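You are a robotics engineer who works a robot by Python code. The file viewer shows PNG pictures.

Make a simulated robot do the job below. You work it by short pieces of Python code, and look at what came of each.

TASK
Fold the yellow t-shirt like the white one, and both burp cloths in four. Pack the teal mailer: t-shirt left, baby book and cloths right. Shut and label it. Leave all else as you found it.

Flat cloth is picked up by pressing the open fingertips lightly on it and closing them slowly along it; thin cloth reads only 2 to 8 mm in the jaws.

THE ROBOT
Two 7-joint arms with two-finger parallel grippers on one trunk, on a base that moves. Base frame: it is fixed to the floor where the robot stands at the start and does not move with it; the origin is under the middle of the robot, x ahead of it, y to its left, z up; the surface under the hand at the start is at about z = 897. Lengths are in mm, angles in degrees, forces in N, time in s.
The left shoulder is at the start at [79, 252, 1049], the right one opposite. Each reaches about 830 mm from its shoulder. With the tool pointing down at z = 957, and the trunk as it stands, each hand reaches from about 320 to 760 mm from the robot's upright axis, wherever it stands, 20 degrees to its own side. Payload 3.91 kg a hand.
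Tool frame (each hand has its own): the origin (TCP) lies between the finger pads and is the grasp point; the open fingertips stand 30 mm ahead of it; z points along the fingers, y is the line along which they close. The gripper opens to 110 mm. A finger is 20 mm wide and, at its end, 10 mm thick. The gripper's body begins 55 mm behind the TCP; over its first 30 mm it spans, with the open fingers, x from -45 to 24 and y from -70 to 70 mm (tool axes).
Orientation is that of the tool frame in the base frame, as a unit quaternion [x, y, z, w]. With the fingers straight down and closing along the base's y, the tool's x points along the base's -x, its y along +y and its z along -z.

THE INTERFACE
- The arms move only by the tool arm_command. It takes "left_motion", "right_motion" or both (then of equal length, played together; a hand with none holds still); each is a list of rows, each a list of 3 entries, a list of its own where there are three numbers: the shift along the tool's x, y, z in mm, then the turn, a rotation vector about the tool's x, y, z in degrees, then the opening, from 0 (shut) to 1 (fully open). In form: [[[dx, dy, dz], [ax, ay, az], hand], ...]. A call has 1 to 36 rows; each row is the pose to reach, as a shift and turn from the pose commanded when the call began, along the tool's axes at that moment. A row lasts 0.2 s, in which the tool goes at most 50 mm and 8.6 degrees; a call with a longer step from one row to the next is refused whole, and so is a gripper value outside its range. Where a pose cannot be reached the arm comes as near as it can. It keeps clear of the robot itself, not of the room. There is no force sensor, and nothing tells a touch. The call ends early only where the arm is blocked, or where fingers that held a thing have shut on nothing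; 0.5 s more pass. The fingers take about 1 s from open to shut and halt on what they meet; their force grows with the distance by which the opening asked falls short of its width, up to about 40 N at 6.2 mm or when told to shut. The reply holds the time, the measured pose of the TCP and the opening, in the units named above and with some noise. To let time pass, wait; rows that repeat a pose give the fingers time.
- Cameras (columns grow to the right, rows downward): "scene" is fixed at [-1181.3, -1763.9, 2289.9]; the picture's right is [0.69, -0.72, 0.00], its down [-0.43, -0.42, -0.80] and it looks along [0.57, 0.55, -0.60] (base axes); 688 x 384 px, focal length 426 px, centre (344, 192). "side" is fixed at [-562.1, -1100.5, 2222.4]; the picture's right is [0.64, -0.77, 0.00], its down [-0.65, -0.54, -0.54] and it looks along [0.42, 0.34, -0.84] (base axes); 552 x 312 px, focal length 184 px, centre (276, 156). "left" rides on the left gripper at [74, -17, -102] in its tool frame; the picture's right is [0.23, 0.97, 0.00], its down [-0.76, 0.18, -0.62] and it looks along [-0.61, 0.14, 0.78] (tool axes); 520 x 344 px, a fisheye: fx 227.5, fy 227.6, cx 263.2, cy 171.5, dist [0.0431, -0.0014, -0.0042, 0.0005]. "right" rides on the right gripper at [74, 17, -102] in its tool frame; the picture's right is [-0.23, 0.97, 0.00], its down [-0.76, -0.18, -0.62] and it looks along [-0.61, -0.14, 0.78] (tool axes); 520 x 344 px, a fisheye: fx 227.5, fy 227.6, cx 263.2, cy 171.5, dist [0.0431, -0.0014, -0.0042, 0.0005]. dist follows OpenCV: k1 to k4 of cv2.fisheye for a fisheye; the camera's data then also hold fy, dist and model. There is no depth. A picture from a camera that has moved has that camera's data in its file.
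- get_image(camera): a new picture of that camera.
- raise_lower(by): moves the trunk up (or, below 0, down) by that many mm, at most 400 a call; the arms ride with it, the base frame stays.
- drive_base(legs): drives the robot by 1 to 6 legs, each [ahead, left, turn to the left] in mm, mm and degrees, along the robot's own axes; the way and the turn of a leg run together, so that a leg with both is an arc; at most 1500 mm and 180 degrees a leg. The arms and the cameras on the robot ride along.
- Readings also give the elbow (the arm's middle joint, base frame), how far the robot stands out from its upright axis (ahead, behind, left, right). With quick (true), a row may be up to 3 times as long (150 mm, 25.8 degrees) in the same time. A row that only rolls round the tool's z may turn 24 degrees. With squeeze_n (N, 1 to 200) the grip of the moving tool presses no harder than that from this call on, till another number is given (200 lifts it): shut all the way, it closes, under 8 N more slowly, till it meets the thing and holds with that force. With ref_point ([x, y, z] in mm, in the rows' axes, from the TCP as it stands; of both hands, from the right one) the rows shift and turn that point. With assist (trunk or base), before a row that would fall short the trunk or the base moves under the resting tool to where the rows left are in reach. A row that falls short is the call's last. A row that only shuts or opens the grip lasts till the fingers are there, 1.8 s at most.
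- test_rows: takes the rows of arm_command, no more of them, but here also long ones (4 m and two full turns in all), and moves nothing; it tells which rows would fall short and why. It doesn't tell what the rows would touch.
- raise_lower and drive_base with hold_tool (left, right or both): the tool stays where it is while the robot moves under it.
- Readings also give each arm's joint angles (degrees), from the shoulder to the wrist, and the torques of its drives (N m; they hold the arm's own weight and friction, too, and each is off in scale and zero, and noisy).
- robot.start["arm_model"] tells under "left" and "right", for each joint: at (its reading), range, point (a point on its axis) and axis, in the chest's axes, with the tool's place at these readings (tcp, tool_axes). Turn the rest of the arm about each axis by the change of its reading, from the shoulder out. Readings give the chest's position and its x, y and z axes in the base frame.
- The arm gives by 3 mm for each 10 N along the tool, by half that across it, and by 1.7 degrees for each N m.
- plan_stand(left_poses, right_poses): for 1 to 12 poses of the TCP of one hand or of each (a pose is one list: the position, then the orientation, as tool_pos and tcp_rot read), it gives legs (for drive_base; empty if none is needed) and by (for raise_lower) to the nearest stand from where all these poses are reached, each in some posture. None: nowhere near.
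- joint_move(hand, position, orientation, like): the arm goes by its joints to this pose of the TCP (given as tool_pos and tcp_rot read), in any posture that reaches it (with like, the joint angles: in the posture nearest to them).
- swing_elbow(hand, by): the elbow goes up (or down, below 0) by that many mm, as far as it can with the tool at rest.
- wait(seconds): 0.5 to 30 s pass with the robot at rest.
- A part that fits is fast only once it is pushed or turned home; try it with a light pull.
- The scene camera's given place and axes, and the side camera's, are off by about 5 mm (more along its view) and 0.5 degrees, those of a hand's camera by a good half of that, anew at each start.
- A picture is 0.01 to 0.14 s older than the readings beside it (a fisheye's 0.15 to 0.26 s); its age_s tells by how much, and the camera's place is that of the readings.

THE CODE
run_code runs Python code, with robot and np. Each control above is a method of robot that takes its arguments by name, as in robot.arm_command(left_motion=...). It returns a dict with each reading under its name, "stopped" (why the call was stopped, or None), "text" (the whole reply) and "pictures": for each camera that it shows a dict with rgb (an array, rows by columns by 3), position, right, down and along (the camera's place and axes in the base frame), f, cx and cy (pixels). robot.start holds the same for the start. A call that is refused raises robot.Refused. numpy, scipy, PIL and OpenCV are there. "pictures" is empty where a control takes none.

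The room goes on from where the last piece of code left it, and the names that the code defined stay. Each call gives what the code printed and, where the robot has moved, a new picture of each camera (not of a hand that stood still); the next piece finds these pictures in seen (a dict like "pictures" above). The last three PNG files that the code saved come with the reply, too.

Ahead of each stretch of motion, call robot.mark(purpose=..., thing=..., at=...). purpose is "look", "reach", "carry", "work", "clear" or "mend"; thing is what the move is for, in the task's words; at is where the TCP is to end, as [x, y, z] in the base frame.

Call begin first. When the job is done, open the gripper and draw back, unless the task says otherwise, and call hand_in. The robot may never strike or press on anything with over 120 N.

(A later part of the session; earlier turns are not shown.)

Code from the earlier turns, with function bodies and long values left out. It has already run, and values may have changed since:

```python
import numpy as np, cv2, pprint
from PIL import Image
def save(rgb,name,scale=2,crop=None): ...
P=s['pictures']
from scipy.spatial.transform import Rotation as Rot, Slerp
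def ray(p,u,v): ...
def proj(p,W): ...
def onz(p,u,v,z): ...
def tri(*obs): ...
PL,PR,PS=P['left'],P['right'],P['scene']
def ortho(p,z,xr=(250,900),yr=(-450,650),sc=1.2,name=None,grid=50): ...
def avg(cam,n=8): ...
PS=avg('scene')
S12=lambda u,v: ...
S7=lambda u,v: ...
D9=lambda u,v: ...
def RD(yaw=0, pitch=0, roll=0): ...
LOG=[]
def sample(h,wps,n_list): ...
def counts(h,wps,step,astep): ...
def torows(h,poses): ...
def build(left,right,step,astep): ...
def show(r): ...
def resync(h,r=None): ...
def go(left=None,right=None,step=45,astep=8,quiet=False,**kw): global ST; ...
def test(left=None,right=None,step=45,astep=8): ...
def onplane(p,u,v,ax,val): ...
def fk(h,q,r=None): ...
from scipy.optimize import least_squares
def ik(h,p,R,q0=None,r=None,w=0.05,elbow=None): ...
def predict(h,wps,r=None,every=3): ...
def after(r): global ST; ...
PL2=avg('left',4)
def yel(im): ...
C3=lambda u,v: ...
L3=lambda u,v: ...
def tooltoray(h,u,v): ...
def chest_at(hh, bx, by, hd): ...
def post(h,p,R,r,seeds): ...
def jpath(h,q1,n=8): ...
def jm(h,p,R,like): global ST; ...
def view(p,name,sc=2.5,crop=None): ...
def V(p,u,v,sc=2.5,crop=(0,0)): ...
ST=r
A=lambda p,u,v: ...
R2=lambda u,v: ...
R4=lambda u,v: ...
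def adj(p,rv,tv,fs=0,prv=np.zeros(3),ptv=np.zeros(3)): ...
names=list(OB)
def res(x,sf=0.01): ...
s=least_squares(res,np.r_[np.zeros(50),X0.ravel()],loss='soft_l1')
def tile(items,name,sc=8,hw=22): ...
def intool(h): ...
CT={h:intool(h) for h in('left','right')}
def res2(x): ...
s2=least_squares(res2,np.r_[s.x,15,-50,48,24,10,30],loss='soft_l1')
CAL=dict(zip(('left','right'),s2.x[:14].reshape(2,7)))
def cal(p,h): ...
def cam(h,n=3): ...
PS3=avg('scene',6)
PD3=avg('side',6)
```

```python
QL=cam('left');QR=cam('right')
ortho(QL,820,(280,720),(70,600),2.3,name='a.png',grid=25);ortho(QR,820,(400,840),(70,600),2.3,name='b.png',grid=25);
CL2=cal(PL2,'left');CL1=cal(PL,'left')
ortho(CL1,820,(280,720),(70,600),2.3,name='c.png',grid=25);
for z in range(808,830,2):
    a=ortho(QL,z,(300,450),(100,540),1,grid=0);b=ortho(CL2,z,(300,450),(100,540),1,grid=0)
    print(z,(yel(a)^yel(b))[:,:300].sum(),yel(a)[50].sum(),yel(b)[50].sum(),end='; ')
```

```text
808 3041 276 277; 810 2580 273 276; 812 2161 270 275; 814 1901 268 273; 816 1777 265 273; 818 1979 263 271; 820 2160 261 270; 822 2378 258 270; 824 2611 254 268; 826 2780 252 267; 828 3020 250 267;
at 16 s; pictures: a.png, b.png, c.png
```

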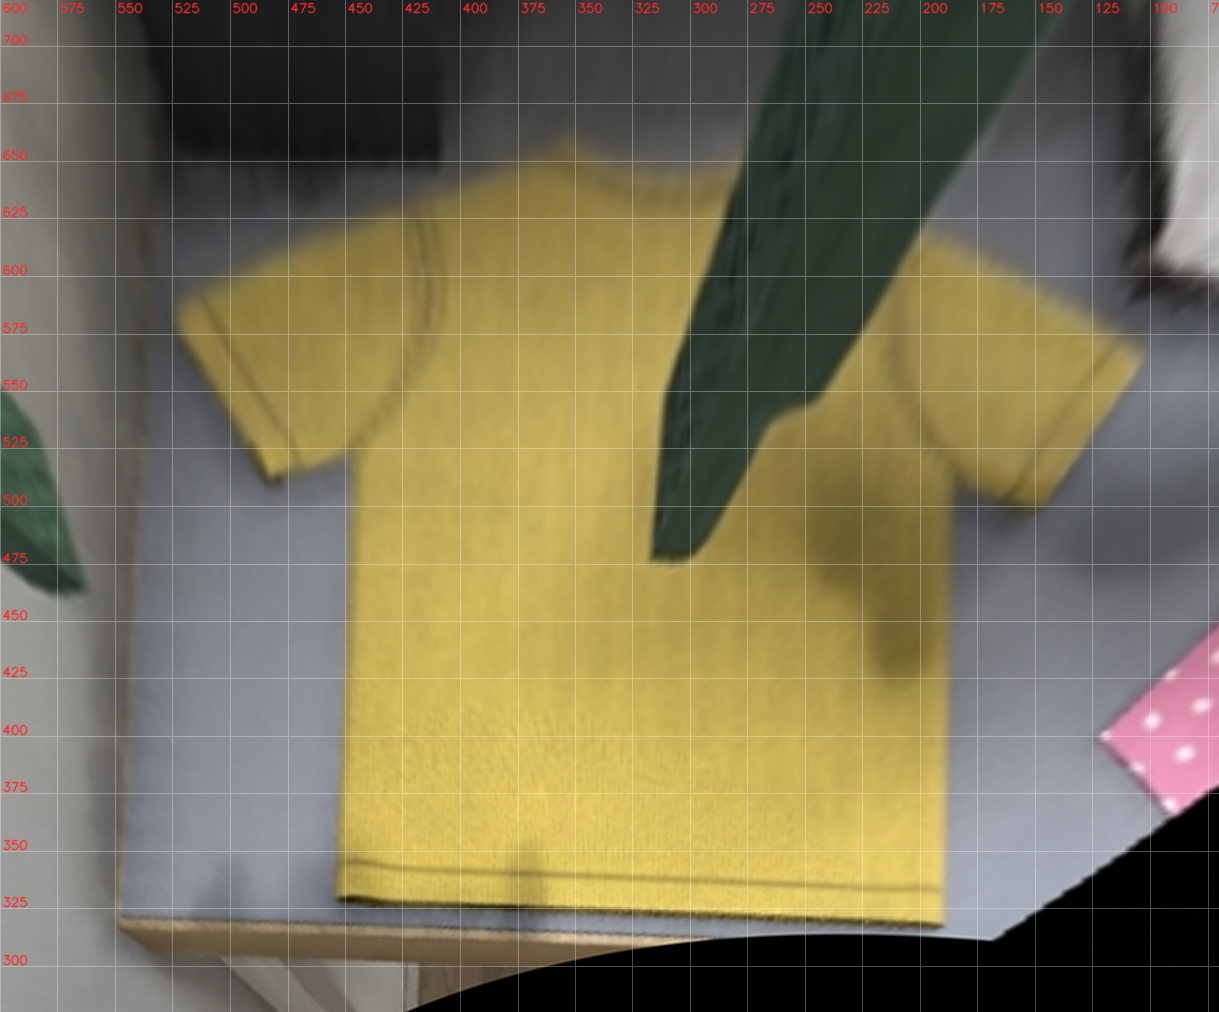

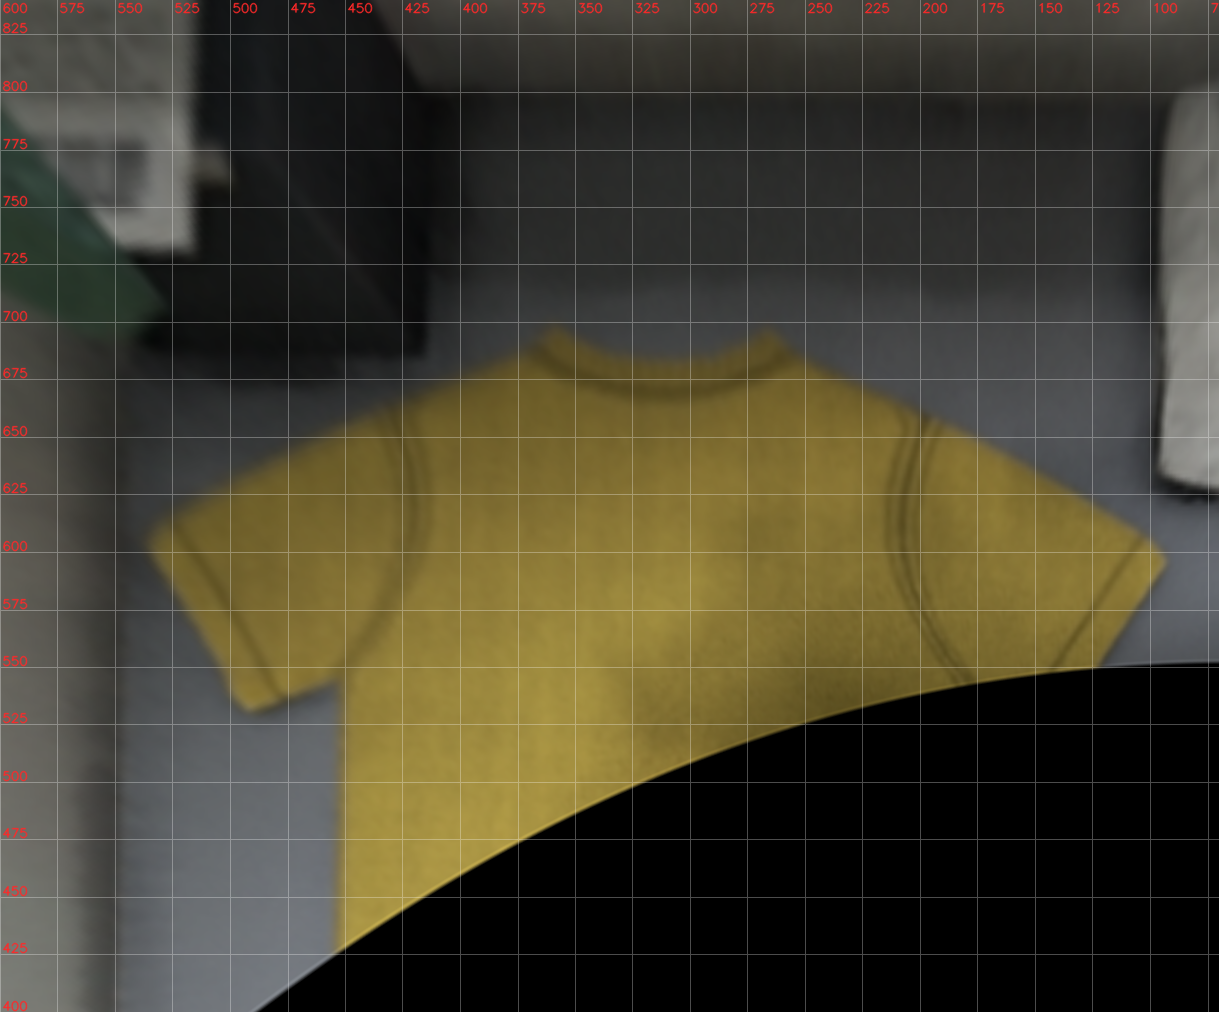

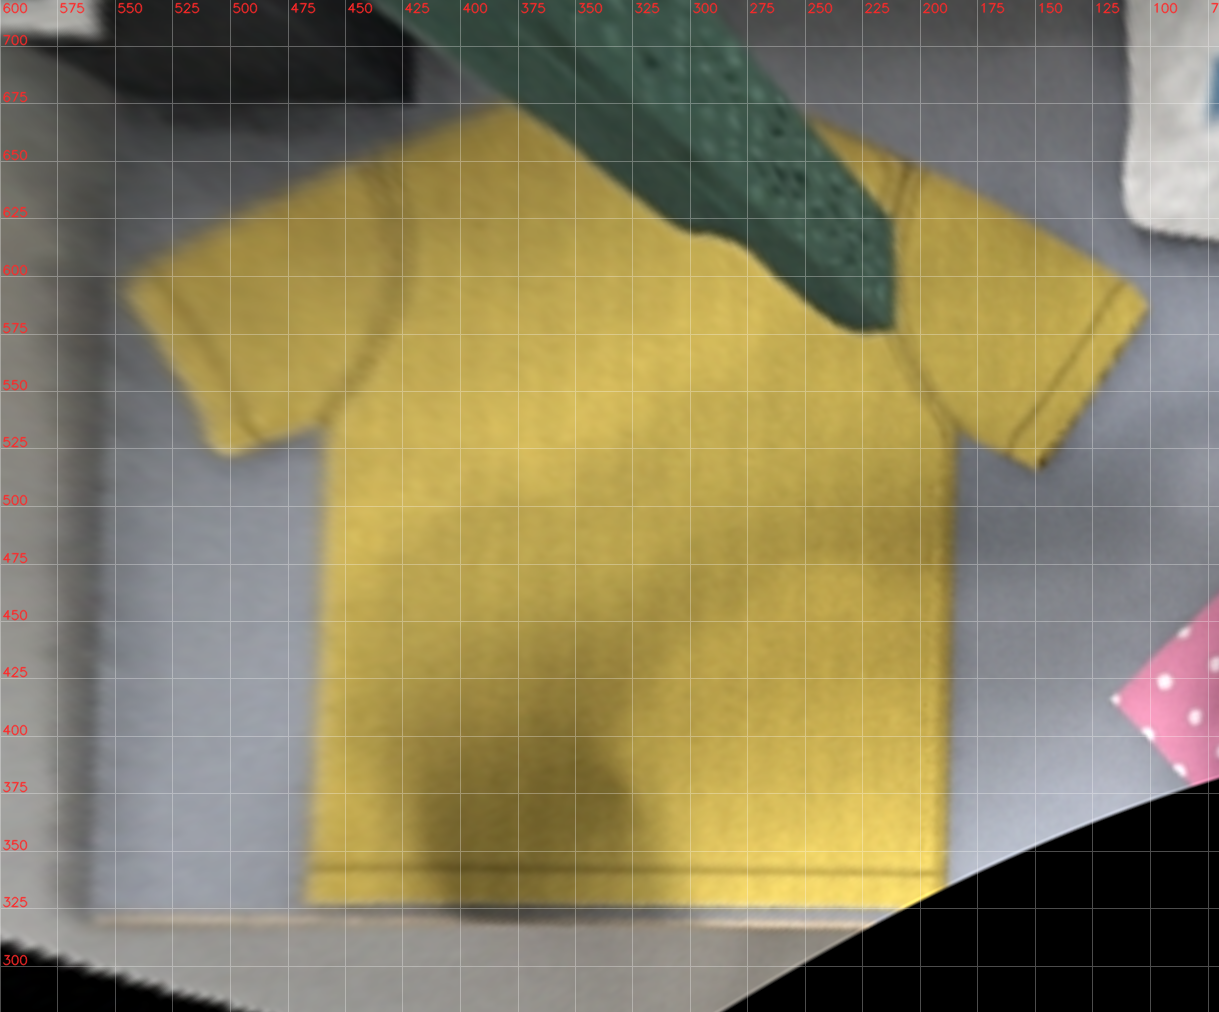

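```python
def T(x,y,z,R,g=0):
    # TCP for fingertip centre over (x,y) with the lowest pad corner at height z
    low=min(R.apply([sx*9.5,sy*g/2,0])[2] for sx in(-1,1) for sy in(-1,1))
    return np.array([x,y,z-low])-R.apply([0,0,30])
RLh=RD(-1,18); RRc=RD(30,30)
wl=[(T(352,447,860,RLh),RLh,32)]; wr=[(T(558,486,862,RRc),RRc,32)]
predict('left',wl,every=9);predict('right',wr,every=3);test(left=wl,right=wr)
```

```text
0 [330. 430. 926.] err 0.0 0.0 [41, 3, -32, 107, 21, -104, -2] elbow [ -6. 405. 940.] wrist [ 256.  428. 1101.]
1 [343. 447. 891.] err 0.0 0.0 [43, 3, -32, 97, 22, -101, -6] elbow [  4. 412. 948.] wrist [ 284.  448. 1072.]
0 [ 522.  277. 1036.] err 0.0 0.0 [75, 39, -58, 117, 45, -103, 71] elbow [ 527.  -52. 1104.] wrist [ 446.  228. 1203.]
3 [533. 378. 964.] err 0.0 0.0 [75, 24, -65, 93, 35, -92, 69] elbow [ 498.   28. 1082.] wrist [ 454.  330. 1130.]
6 [545. 478. 893.] err 0.0 0.0 [77, 5, -69, 56, 30, -74, 64] elbow [ 437.  124. 1081.] wrist [ 463.  431. 1057.]
7 rows: every row is in reach
at 16 s; pictures: scene, side
```

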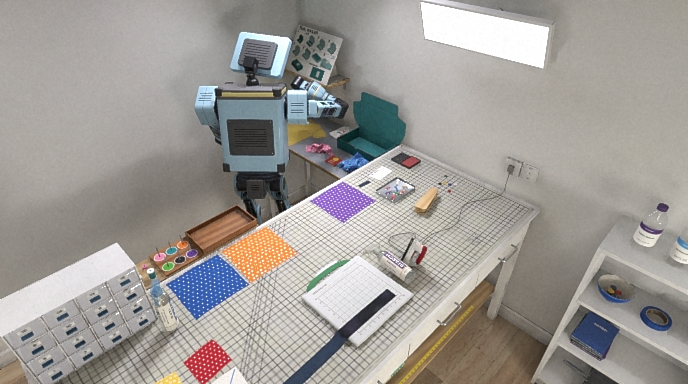

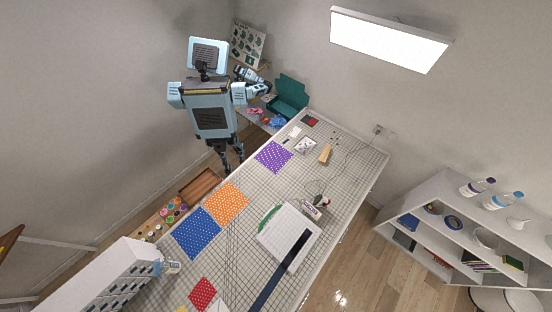

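```python
robot.mark(purpose='reach',thing='yellow t-shirt left hem corner and sleeve',at=wr[0][0].round().tolist())
go(left=wl,right=wr,step=40)
QL=cam('left');QR=cam('right')
def mk(im,pts,xr,yr,sc):
    for x,y in pts: cv2.drawMarker(im,(int((yr[1]-y)*sc),int((xr[1]-x)*sc)),(255,0,0),cv2.MARKER_CROSS,12,1)
    return im
a=ortho(QL,815,(290,450),(380,580),3.5,grid=25);b=ortho(QR,815,(480,640),(400,600),3.5,grid=25)
Image.fromarray(np.hstack([a,b])).save('a.png')
```

```text
left [342.7, 447.7, 891.4] err [-0.   0.5 -0.1] ang 0.3 grip 32.3 elbow [4.2, 414.1, 947.9] q [44, 3, -32, 97, 22, -101, -5]
right [544.8, 479.6, 892.4] err [-0.2  1.1 -0.3] ang 0.5 grip 32.1 elbow [435.0, 125.9, 1080.0] q [77, 4, -68, 56, 30, -75, 63]
t 18.5 stopped None chest [32.0, 89.9, 1233.2] out [680.0, 280.0, 320.0, 330.0]
at 18 s; pictures: scene, right, left, side, a.png
```

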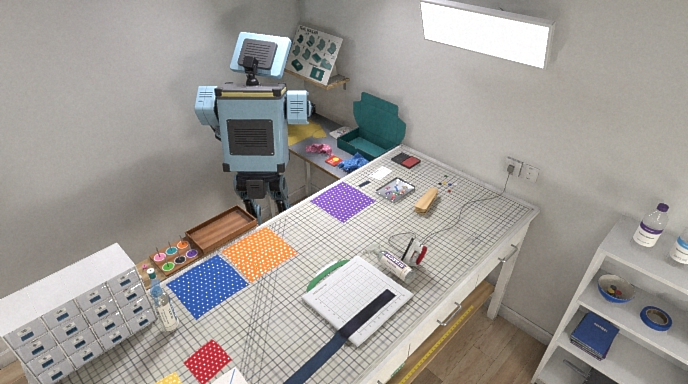

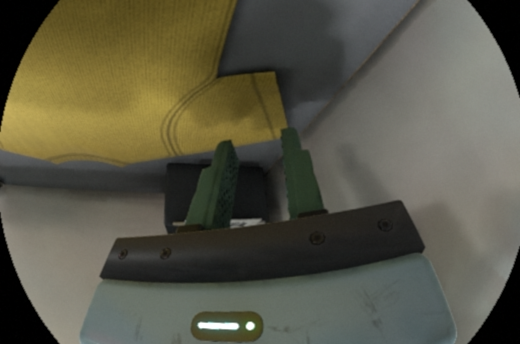

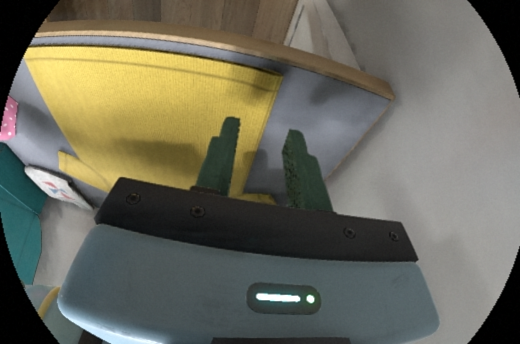

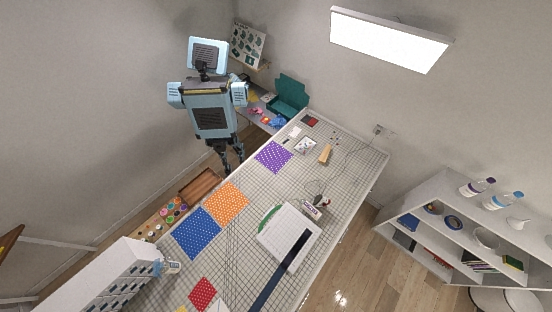

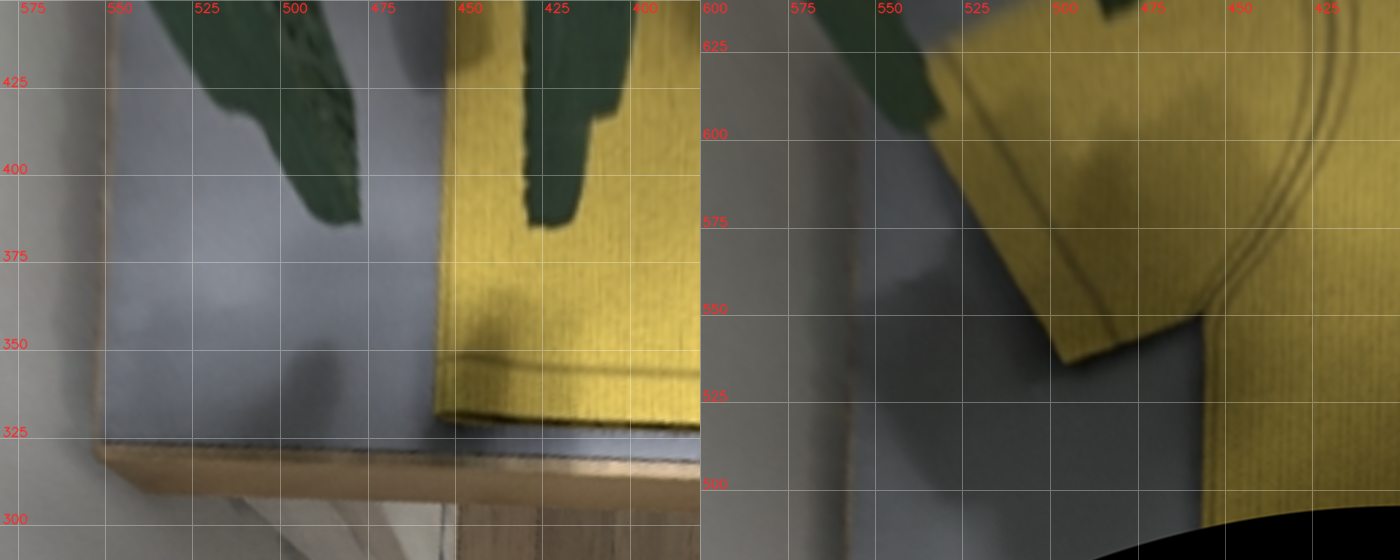

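```python
def T3(*o):
    return tri(*[(p,*proj(p,np.array(X,float))) for p,X in o])
QL0=cal(LOG[-2]['pictures']['left'],'left') if LOG[-2].get('pictures') else None
print(QL['position'],QR['position'], QL0 is None)
def raytri(*o):
    A_=np.zeros((3,3));b=np.zeros(3)
    for c,X in o:
        d=np.array(X,float)-c;d/=np.linalg.norm(d);M=np.eye(3)-np.outer(d,d);A_+=M;b+=M@np.array(c,float)
    return np.linalg.solve(A_,b).round(1)
def campos(h,r):
    R=Rot.from_quat(r[h+'_tcp_rot']); return np.array(r[h+'_tool_pos'])+R.apply(cal(CT[h],h)['position'])
c0=campos('left',LOG[-2]);d0=campos('right',LOG[-2]);print(c0,d0)
print('hem corner',raytri((c0,(329,453.5,820)),(QL['position'],(332,455.5,815))))
print('table corner',raytri((c0,(322,547,820)),(QL['position'],(324,550,815))))
print('cuff low',raytri((d0,(531,492,820)),(QR['position'],(536,496,815))))
print('armpit',raytri((d0,(545,453,820)),(QR['position'],(550,457,815))))
print(ST['left_joint torques'],ST['right_joint torques'])
```

```text
[240.50420775 432.86956361 967.58102978] [434.24471683 439.77676674 939.34320291] True
[ 205.51616653  389.17839473 1017.3875487 ] [ 409.8685179   199.24794065 1110.91634872]
hem corner [333.3 455.8 812.9]
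table corner [310.6 531.4 839.3]
cuff low [532.  493.7 819. ]
armpit [547.1 456.3 817.1]
[13.77, -2.95, 2.29, 6.47, 0.15, 0.44, -0.07] [20.49, -1.39, 6.35, 4.11, -0.28, 0.38, -0.04]
at 18 s; pictures: none, as the robot has not moved
```

```python
robot.mark(purpose='reach',thing='yellow t-shirt left hem corner and sleeve',at=T(566,493,815,RRc).round().tolist())
go(left=[(T(352,439,824,RLh),RLh,28,2),(T(352,439,810,RLh),RLh,28,3)],right=[(T(566,493,829,RRc),RRc,28,2),(T(566,493,815,RRc),RRc,28,3)])
print(ST['left_joint torques'],ST['right_joint torques'])
def both(name='a.png',sc=2.5,crop=(130,130,390,344)):
    ims=[cv2.resize(np.ascontiguousarray(avg(h,3)['rgb'][::-1,::-1][crop[1]:crop[3],crop[0]:crop[2]]),None,fx=sc,fy=sc,interpolation=cv2.INTER_CUBIC) for h in('left','right')]
    Image.fromarray(np.hstack(ims)).save(name)
both()
```

```text
left [342.0, 438.9, 849.2] err [-0.7 -0.3  7.7] ang 0.5 grip 28.1 elbow [-8.9, 403.1, 939.0] q [40, 4, -34, 93, 20, -94, -6]
right [551.9, 486.3, 858.1] err [-1.1  0.8 12.4] ang 1.0 grip 28.1 elbow [415.2, 139.7, 1073.9] q [75, 0, -68, 45, 27, -66, 61]
t 19.7 stopped None chest [28.7, 86.7, 1234.1] out [690.0, 280.0, 320.0, 320.0]
[6.69, -1.46, 0.21, 1.51, 0.36, -0.48, -0.16] [5.35, -2.12, 1.21, -0.12, 2.02, 0.05, 0.11]
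at 20 s; pictures: scene, right, left, side, a.png
```

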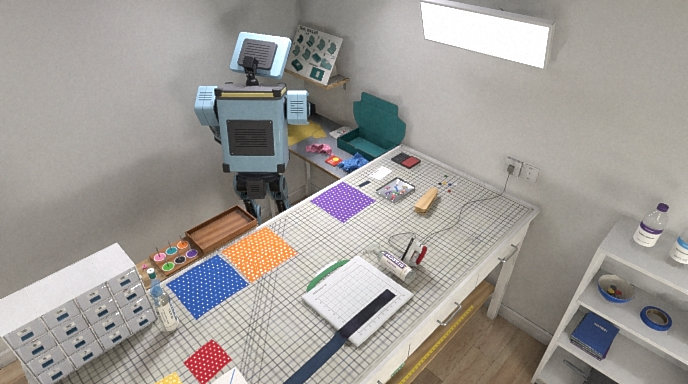

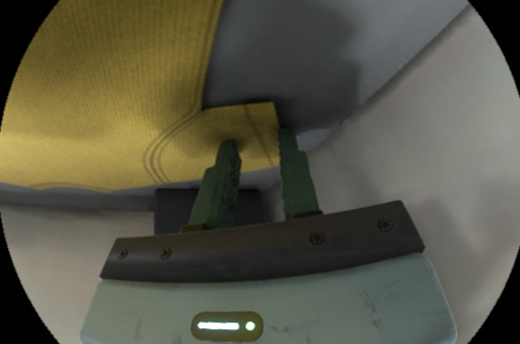

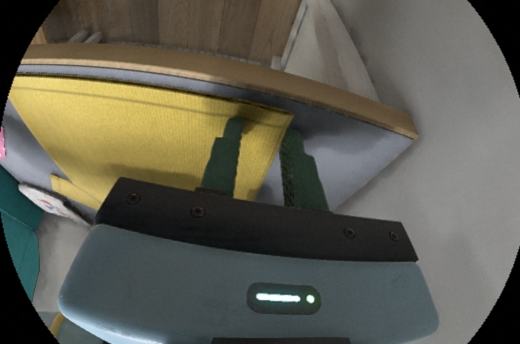

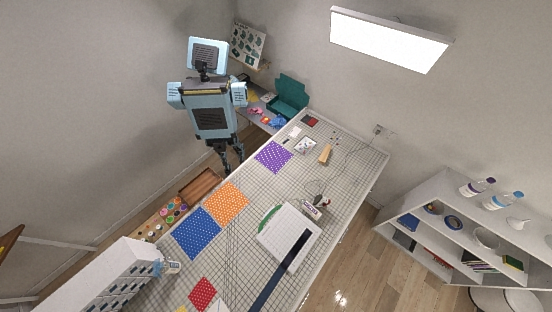

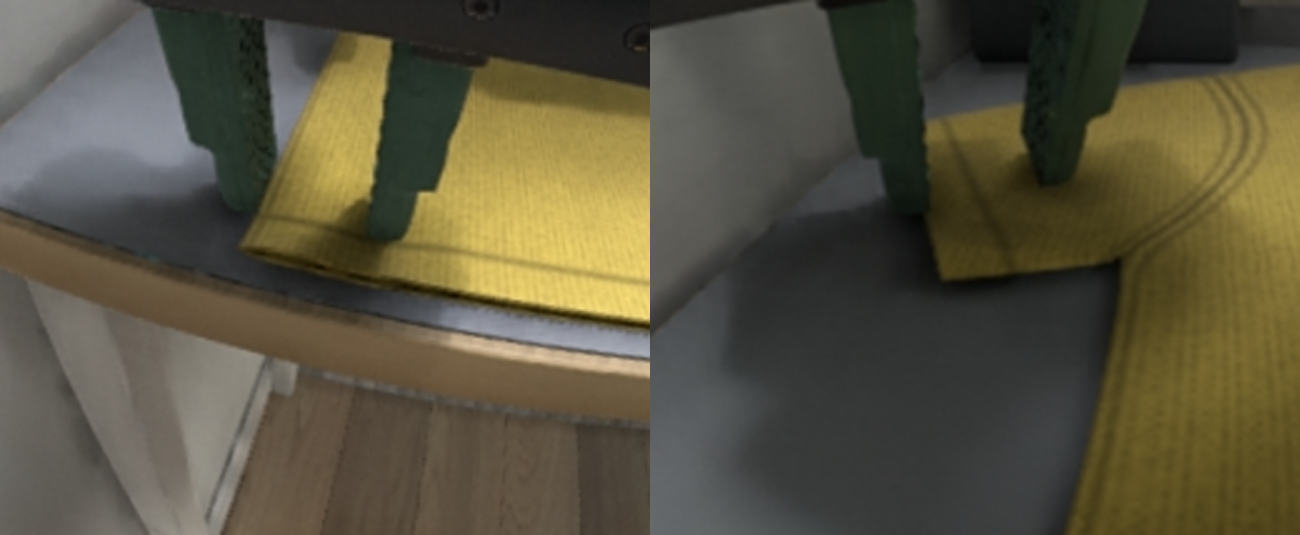

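```python
robot.mark(purpose='work',thing='yellow t-shirt: pinch left side',at=T(566,493,823,RRc).round().tolist())
go(left=[(T(352,439,814,RLh),RLh,28,1),(None,None,0,8)],right=[(T(566,493,823,RRc),RRc,28,1),(None,None,0,8)])
print(ST['left_joint torques'],ST['right_joint torques'])
both()
```

```text
left [342.7, 438.8, 849.8] err [-0.  -0.4  4.3] ang 0.4 grip 2.9 elbow [-8.1, 403.0, 938.0] q [40, 4, -34, 94, 20, -94, -6]
right [552.1, 486.8, 858.7] err [-0.9  1.3  5. ] ang 0.7 grip 2.5 elbow [417.1, 139.0, 1072.9] q [75, 1, -68, 46, 28, -67, 61]
t 22.6 stopped None chest [31.4, 88.5, 1233.0] out [680.0, 280.0, 320.0, 320.0]
[10.63, -1.8, 1.59, 3.97, -0.06, -0.22, -0.1] [15.17, -1.46, 3.68, 2.65, 0.51, 0.05, -0.02]
at 23 s; pictures: scene, right, left, side, a.png
```

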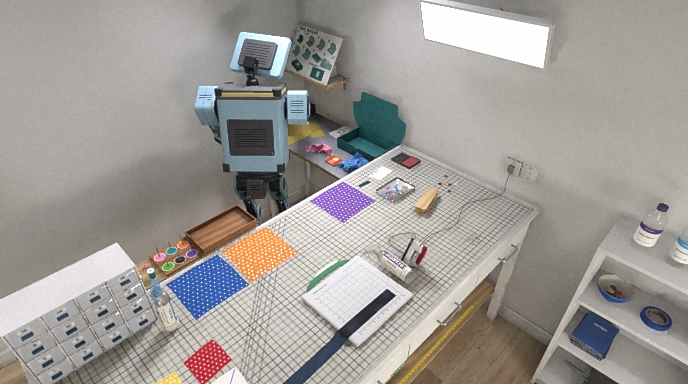

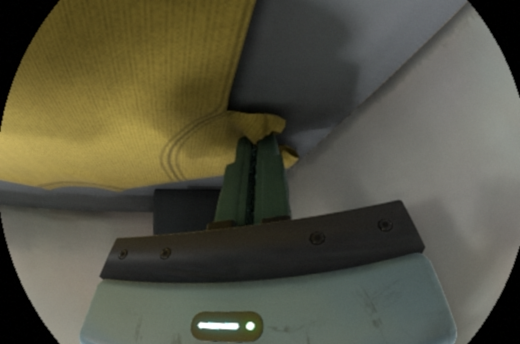

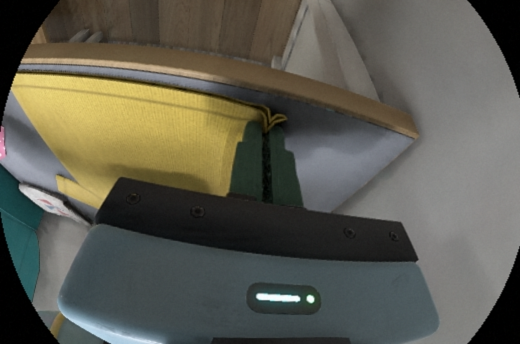

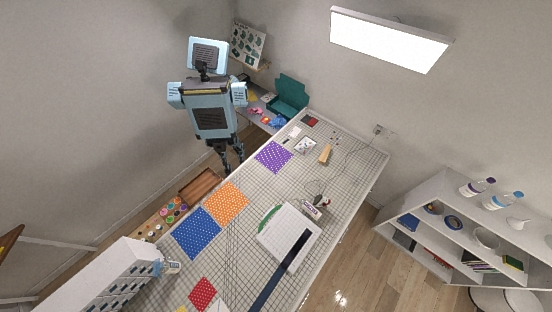

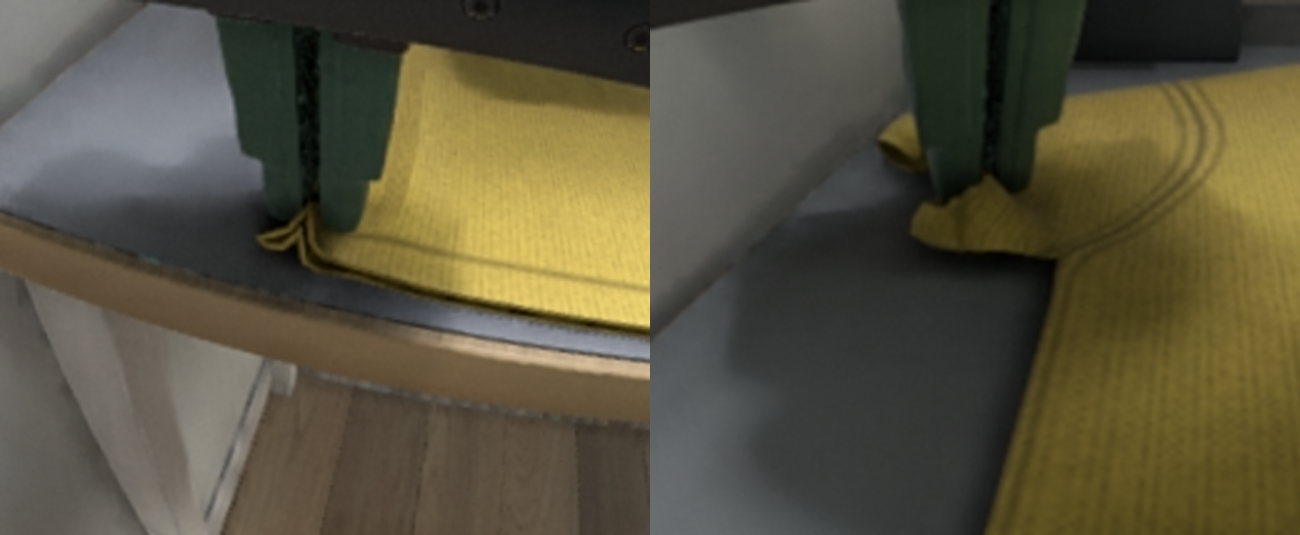

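```python
ZL,ZR=818.3,828.0
QL=cam('left');QR=cam('right')
a=ortho(QL,ZL+2,(290,520),(150,530),2,grid=25);b=ortho(QR,ZR+2,(480,710),(200,580),2,grid=25)
Image.fromarray(np.vstack([b,a])).save('a.png')
```

```text
at 23 s; pictures: a.png
```

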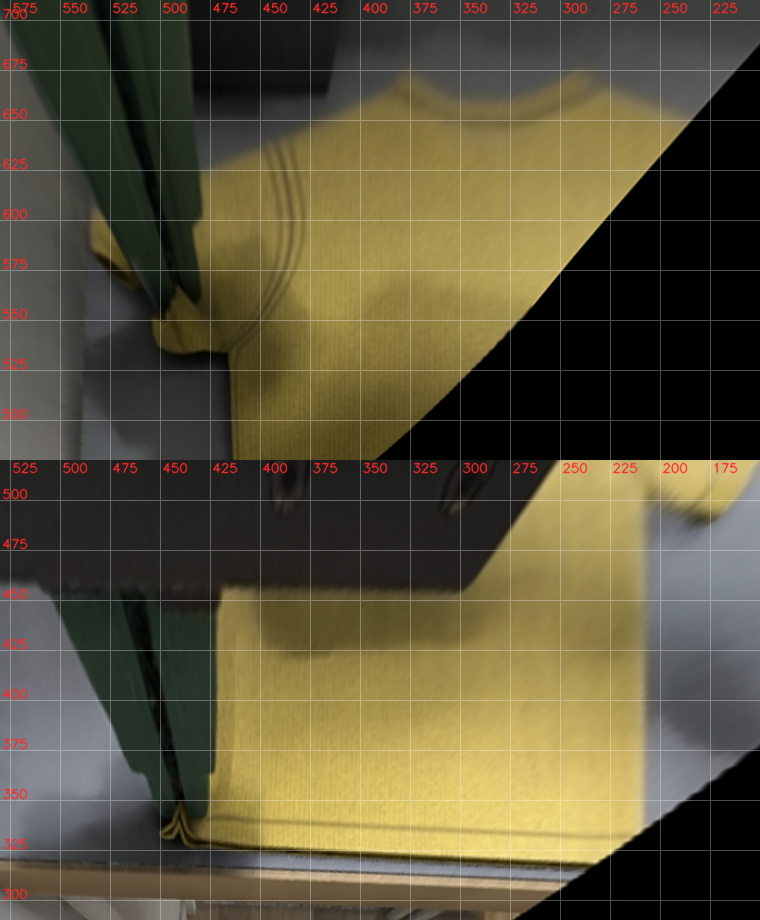

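```python
def TT(x,y,z,R,g=3):
    low=min(R.apply([sx*9.5,sy*(g/2+7),0])[2] for sx in(-1,1) for sy in(-1,1))
    return np.array([x,y,z-low])-R.apply([0,0,30])
def arc(p0,p1,z0,z1,hgt,e0,e1,n=14,g=0):
    out=[]
    for i in range(1,n+1):
        t=i/n; a=np.pi*t; s=(1-np.cos(a))/2
        xy=np.array(p0)+(np.array(p1)-p0)*s; z=z0+(z1-z0)*s+hgt*np.sin(a)
        R=RD(*(np.array(e0)+(np.array(e1)-e0)*t)); out.append((TT(xy[0],xy[1],z,R),R,g))
    return out
wl=arc((352,439),(351,378),ZL,ZL+8,24,(-1,18,0),(-1,18,20))
wr=arc((566,493),(562,317),ZR,ZR+7,72,(30,30,0),(-18,22,20))
predict('left',wl,every=7);predict('right',wr,every=4);test(left=wl,right=wr)
```

```text
0 [343. 438. 855.] err 0.0 0.0 [41, 4, -35, 95, 19, -96, -5] elbow [ -7. 403. 939.] wrist [ 284.  434. 1036.]
7 [342. 396. 879.] err 0.0 0.0 [40, 2, -44, 102, 8, -101, 0] elbow [ -0. 388. 936.] wrist [ 283.  361. 1056.]
13 [342. 368. 859.] err 0.0 0.0 [39, 1, -52, 101, -2, -99, 4] elbow [ -3. 375. 931.] wrist [ 282.  308. 1029.]
0 [553. 484. 875.] err 0.0 0.0 [76, 1, -66, 49, 28, -71, 64] elbow [ 422.  136. 1077.] wrist [ 471.  438. 1041.]
4 [552. 437. 927.] err 0.0 0.0 [74, 11, -61, 70, 28, -86, 80] elbow [ 457.   90. 1070.] wrist [ 472.  397. 1094.]
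8 [550. 361. 930.] err 0.0 0.0 [66, 22, -56, 90, 27, -94, 95] elbow [ 475.   21. 1041.] wrist [ 470.  324. 1098.]
12 [549. 314. 883.] err 0.0 0.0 [56, 27, -53, 97, 21, -91, 109] elbow [ 464.  -28. 1008.] wrist [ 464.  278. 1050.]
13 [548. 311. 867.] err 0.0 0.0 [54, 26, -53, 95, 19, -90, 113] elbow [ 457.  -31. 1000.] wrist [ 462.  276. 1033.]
14 rows: every row is in reach
at 23 s; pictures: scene, side
```

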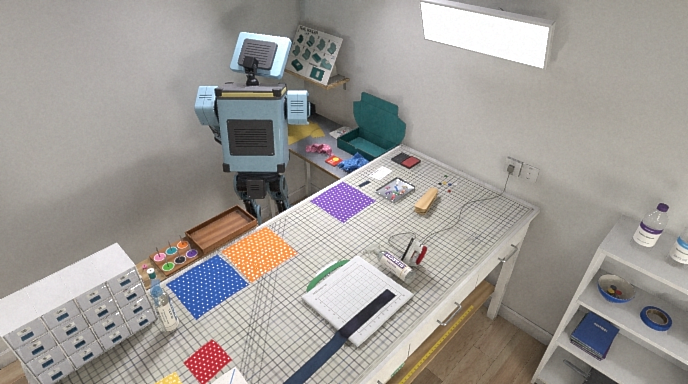

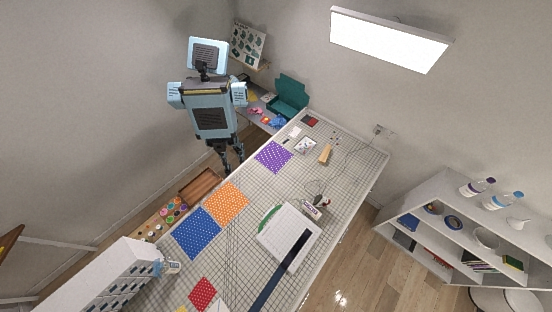

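```python
robot.mark(purpose='work',thing='yellow t-shirt: fold left side in',at=wr[-1][0].round().tolist())
go(left=wl,right=wr)
QL=cam('left');QR=cam('right')
view(QL,'a.png',2);view(QR,'b.png',2)
a=ortho(QL,ZL+3,(290,520),(150,530),2,grid=25);b=ortho(QR,825,(480,710),(150,530),2,grid=25)
Image.fromarray(np.vstack([b,a])).save('c.png')
```

```text
left [341.9, 368.8, 858.9] err [0.3 0.4 0.1] ang 0.3 grip 2.9 elbow [-3.1, 374.8, 931.0] q [38, 1, -52, 101, -2, -99, 4]
right [548.3, 312.4, 867.9] err [-0.1  1.   0.5] ang 0.3 grip 2.4 elbow [464.8, -30.1, 1007.9] q [56, 27, -56, 96, 20, -89, 115]
t 25.9 stopped None chest [31.9, 89.5, 1233.7] out [560.0, 280.0, 320.0, 460.0]
at 26 s; pictures: scene, right, left, side, a.png, b.png, c.png
```

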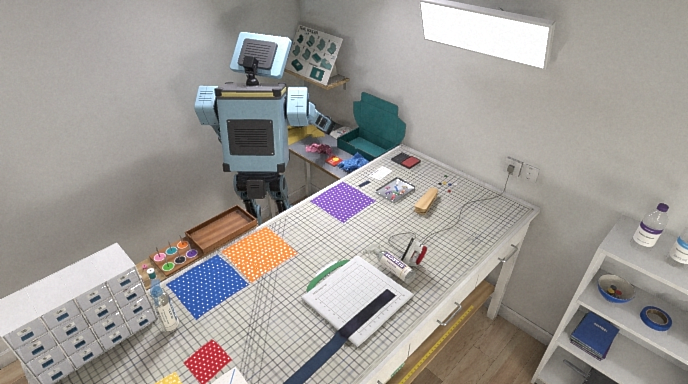

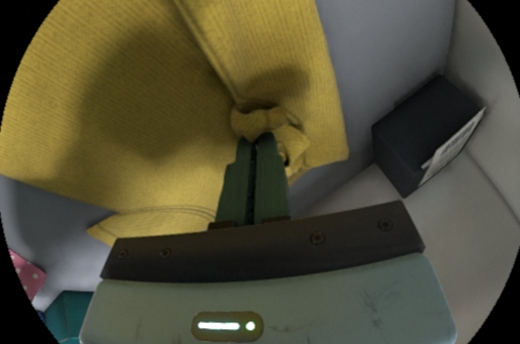

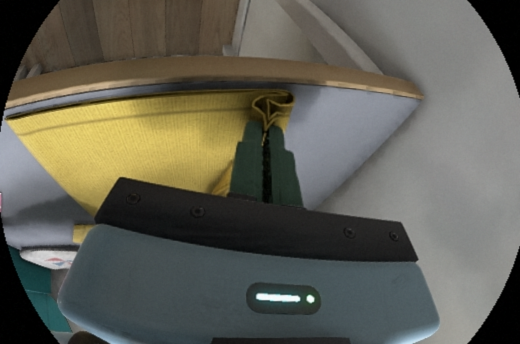

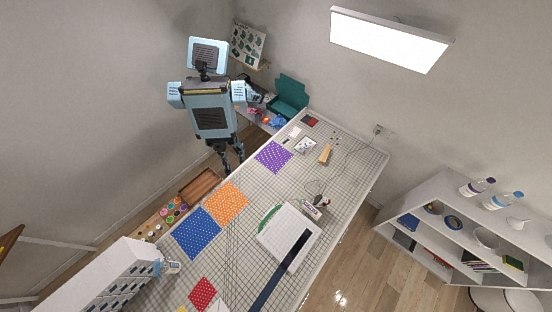

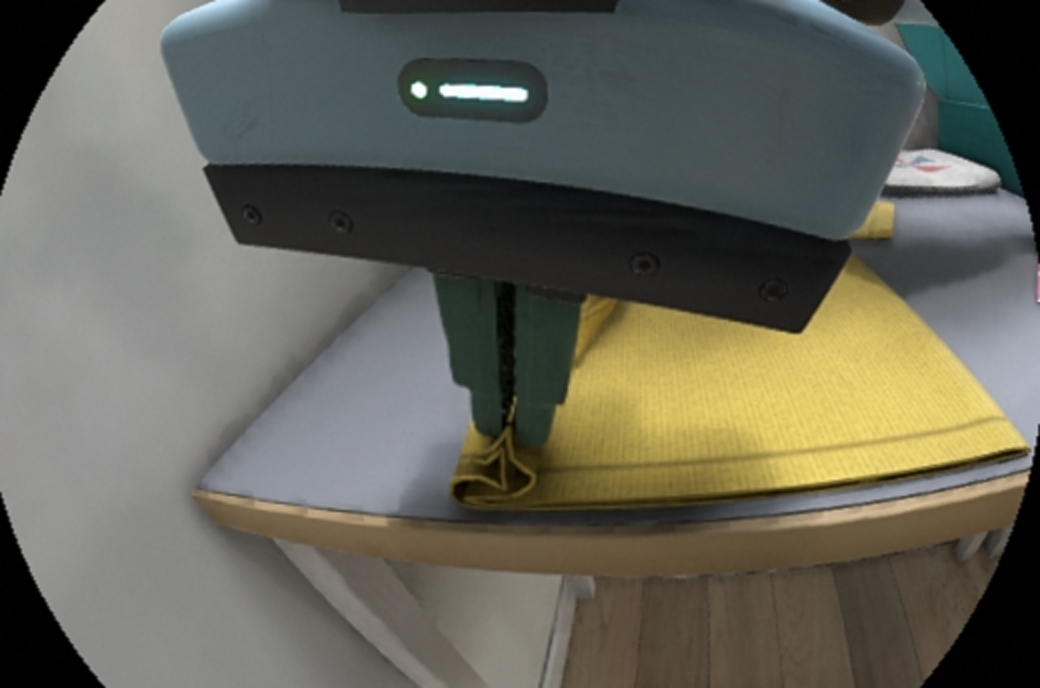

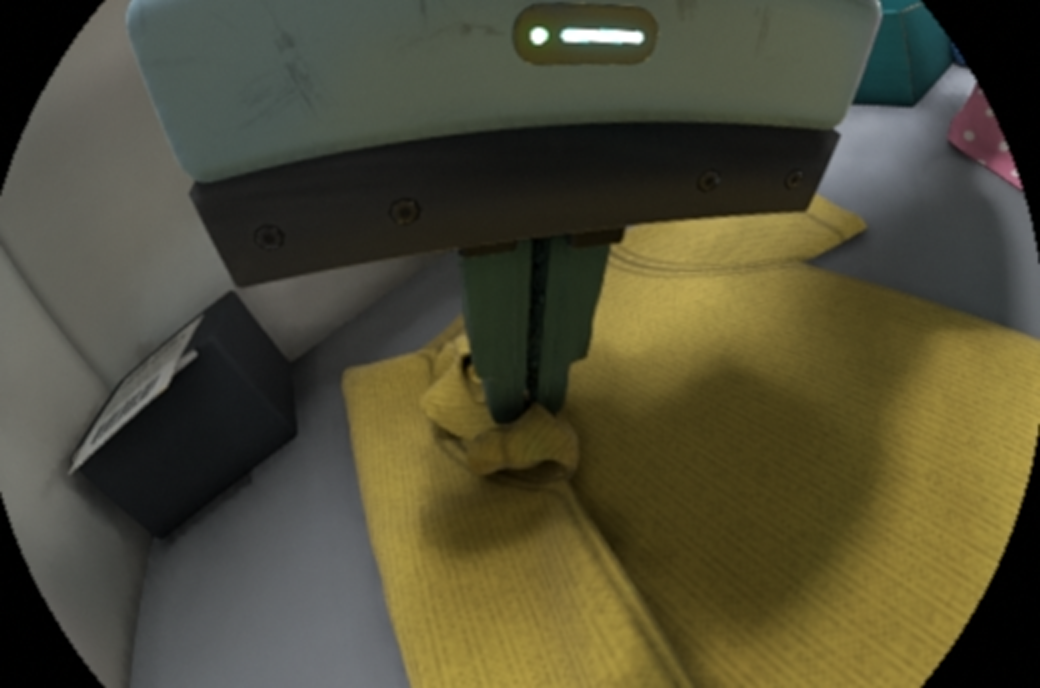

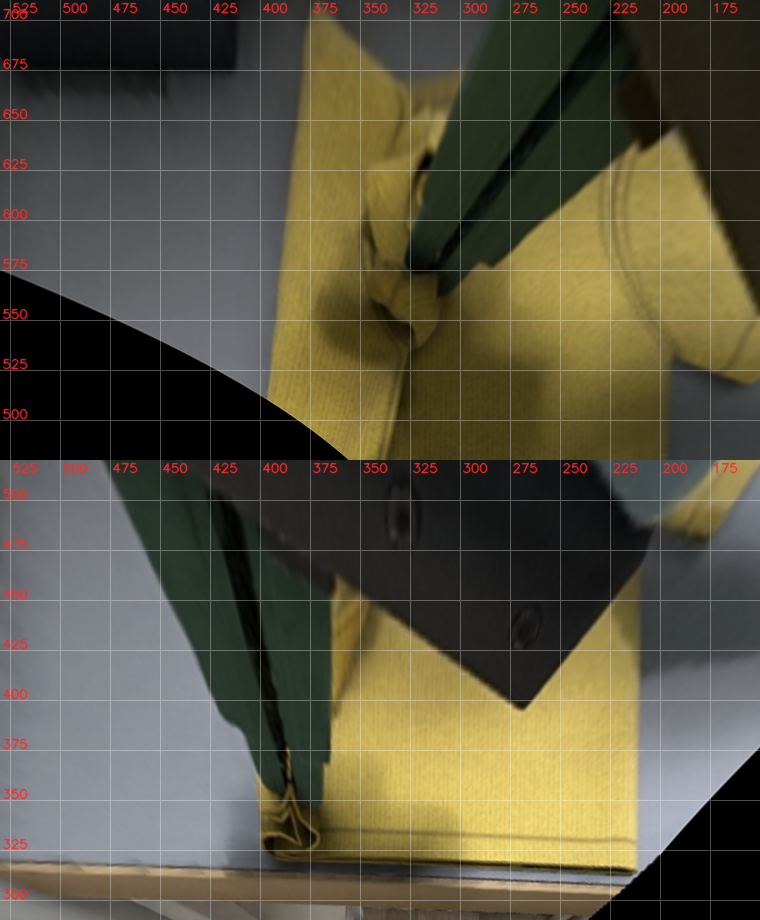

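```python
def path(pts,g=0):
    out=[]
    for p in pts:
        R=RD(*p[3:6]); out.append((TT(p[0],p[1],p[2],R),R,p[6] if len(p)>6 else g,p[7] if len(p)>7 else 0))
    return out
robot.mark(purpose='mend',thing='yellow t-shirt: left fold line',at=[552,430,925])
go(left=path([(351,388,ZL+20,-1,18,15),(351,403,ZL+28,-1,18,10),(351,420,ZL+26,-1,18,5)]),
   right=path([(564,345,ZR+50,-8,24,14),(566,392,ZR+80,3,26,8),(567,438,ZR+74,10,28,2)]),step=30)
QL=cam('left');QR=cam('right')
view(QL,'a.png',2);view(QR,'b.png',2)
```

```text
left [341.6, 418.7, 876.5] err [-0.1  1.   0.1] ang 0.1 grip 2.9 elbow [-3.0, 397.9, 939.0] q [41, 3, -38, 100, 15, -100, -3]
right [552.6, 435.7, 933.7] err [-0.7  1.1  0.5] ang 0.3 grip 2.2 elbow [453.0, 107.0, 1081.9] q [76, 9, -63, 67, 28, -91, 81]
t 27.6 stopped None chest [31.9, 89.6, 1233.7] out [650.0, 280.0, 320.0, 360.0]
at 28 s; pictures: scene, right, left, side, a.png, b.png
```

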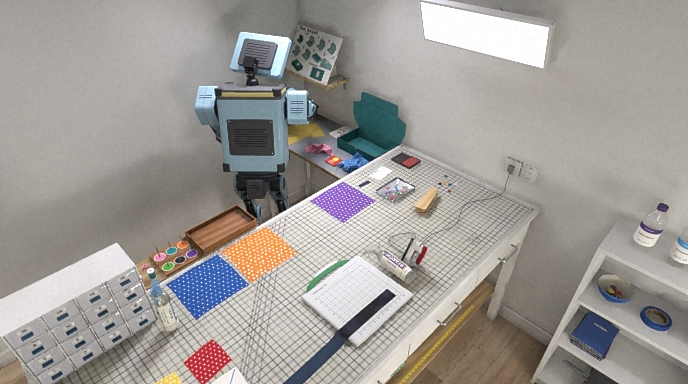

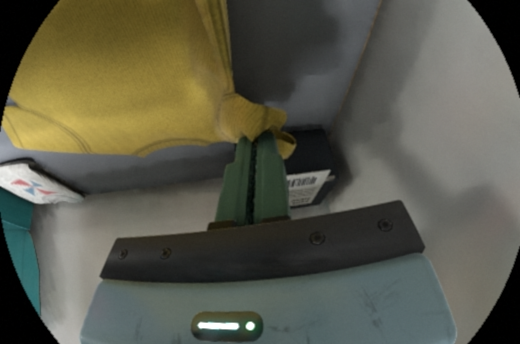

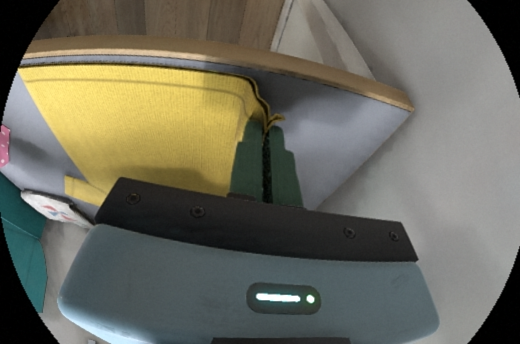

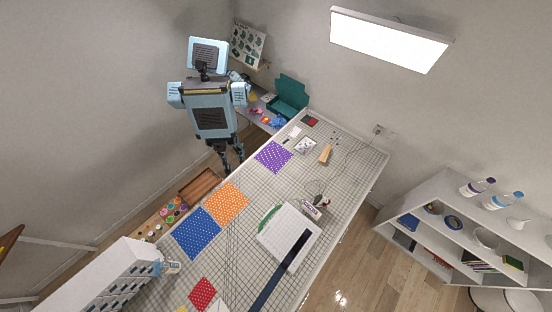

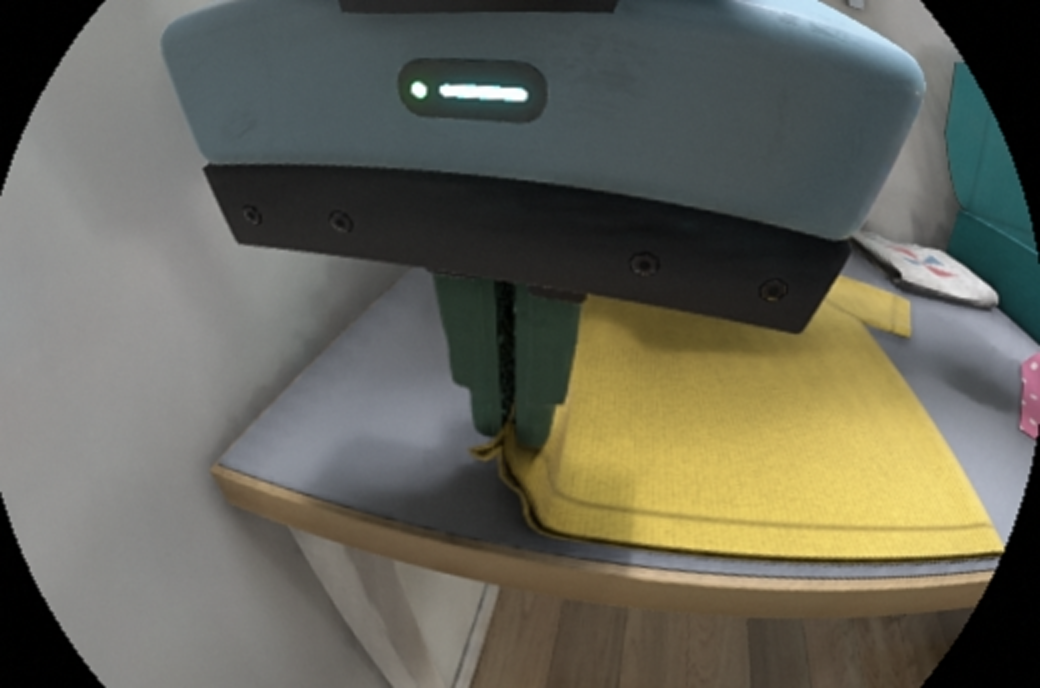

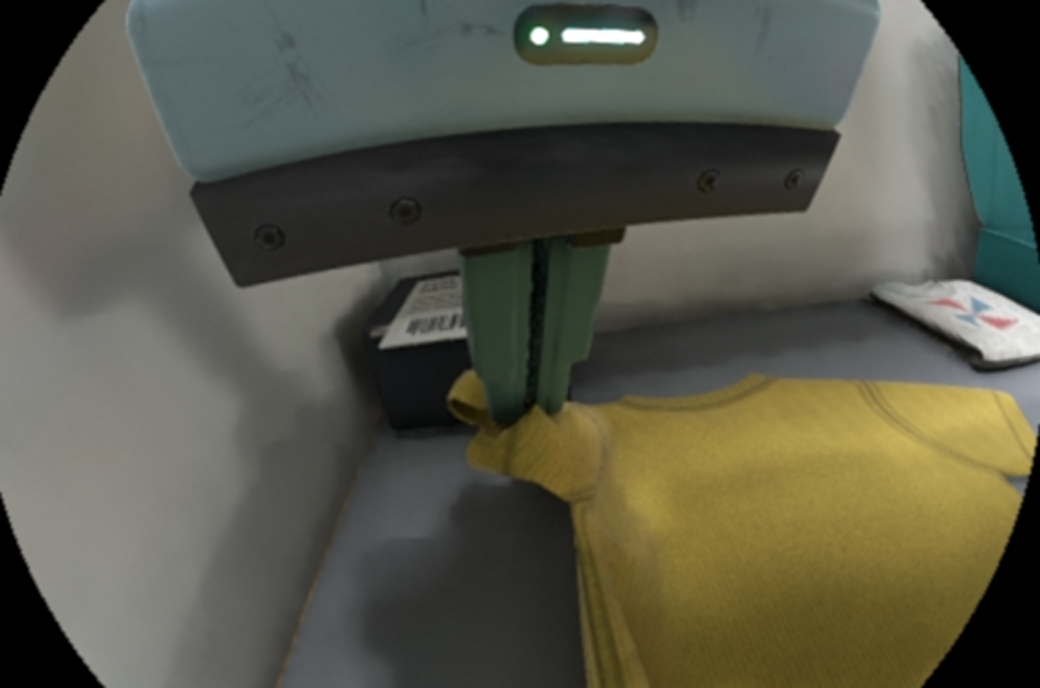

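```python
wl=path([(351,420,ZL+20,-1,18,13),(351,413,ZL+19,-1,18,21),(351,403,ZL+17,-1,18,29),(351,394,ZL+13,-1,18,34),(351,386,ZL+6,-1,18,35)])
wr=path([(567,436,ZR+58,5,26,12),(566,410,ZR+54,-3,24,22),(565,380,ZR+45,-10,22,30),(563,348,ZR+28,-16,20,34),(562,324,ZR+5,-20,20,35)])
predict('left',wl,every=4);predict('right',wr,every=4)
S,n=build(wl,wr,25,6); print(robot.test_rows(**{h+'_motion':torows(h,S[h]) for h in S})['text'][:300])
robot.mark(purpose='work',thing='yellow t-shirt: fold left side in',at=wr[-1][0].round().tolist())
go(left=wl,right=wr,step=25,astep=6)
QL=cam('left');QR=cam('right')
view(QL,'a.png',2);view(QR,'b.png',2)
a=ortho(QL,ZL+3,(290,520),(150,530),2,grid=25);b=ortho(QR,825,(480,710),(150,530),2,grid=25)
Image.fromarray(np.vstack([b,a])).save('c.png');print(QR['position'],QL['position'])
```

```text
0 [342. 414. 871.] err 0.0 0.0 [40, 3, -44, 101, 7, -99, -1] elbow [ -5. 396. 937.] wrist [ 282.  374. 1047.]
4 [341. 370. 855.] err 0.0 0.0 [40, 1, -61, 98, -16, -100, 7] elbow [  1. 376. 933.] wrist [ 281.  267. 1003.]
0 [554. 432. 926.] err 0.0 0.0 [74, 11, -61, 70, 27, -88, 85] elbow [ 456.   93. 1071.] wrist [ 471.  400. 1094.]
4 [552. 384. 909.] err 0.0 0.0 [61, 22, -54, 89, 21, -81, 104] elbow [ 464.   11. 1021.] wrist [ 470.  316. 1066.]
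7 [547. 312. 864.] err 0.0 0.0 [46, 30, -50, 102, 11, -76, 121] elbow [446. -69. 984.] wrist [ 451.  238. 1010.]
every row is in reach
left [341.6, 370.4, 855.4] err [0.2 0.6 0.4] ang 0.3 grip 2.8 elbow [0.1, 374.7, 932.1] q [40, 1, -61, 98, -16, -100, 6]
right [546.4, 313.2, 863.6] err [-0.4  0.9 -0. ] ang 0.3 grip 2.2 elbow [451.2, -68.8, 989.1] q [48, 31, -52, 102, 11, -76, 122]
t 30.8 stopped None chest [32.0, 89.3, 1233.7] out [560.0, 280.0, 320.0, 480.0]
[440.110507   331.12161532 930.44355891] [238.59391846 314.82715137 907.64197713]
at 32 s; pictures: scene, right, left, side, a.png, b.png, c.png
```

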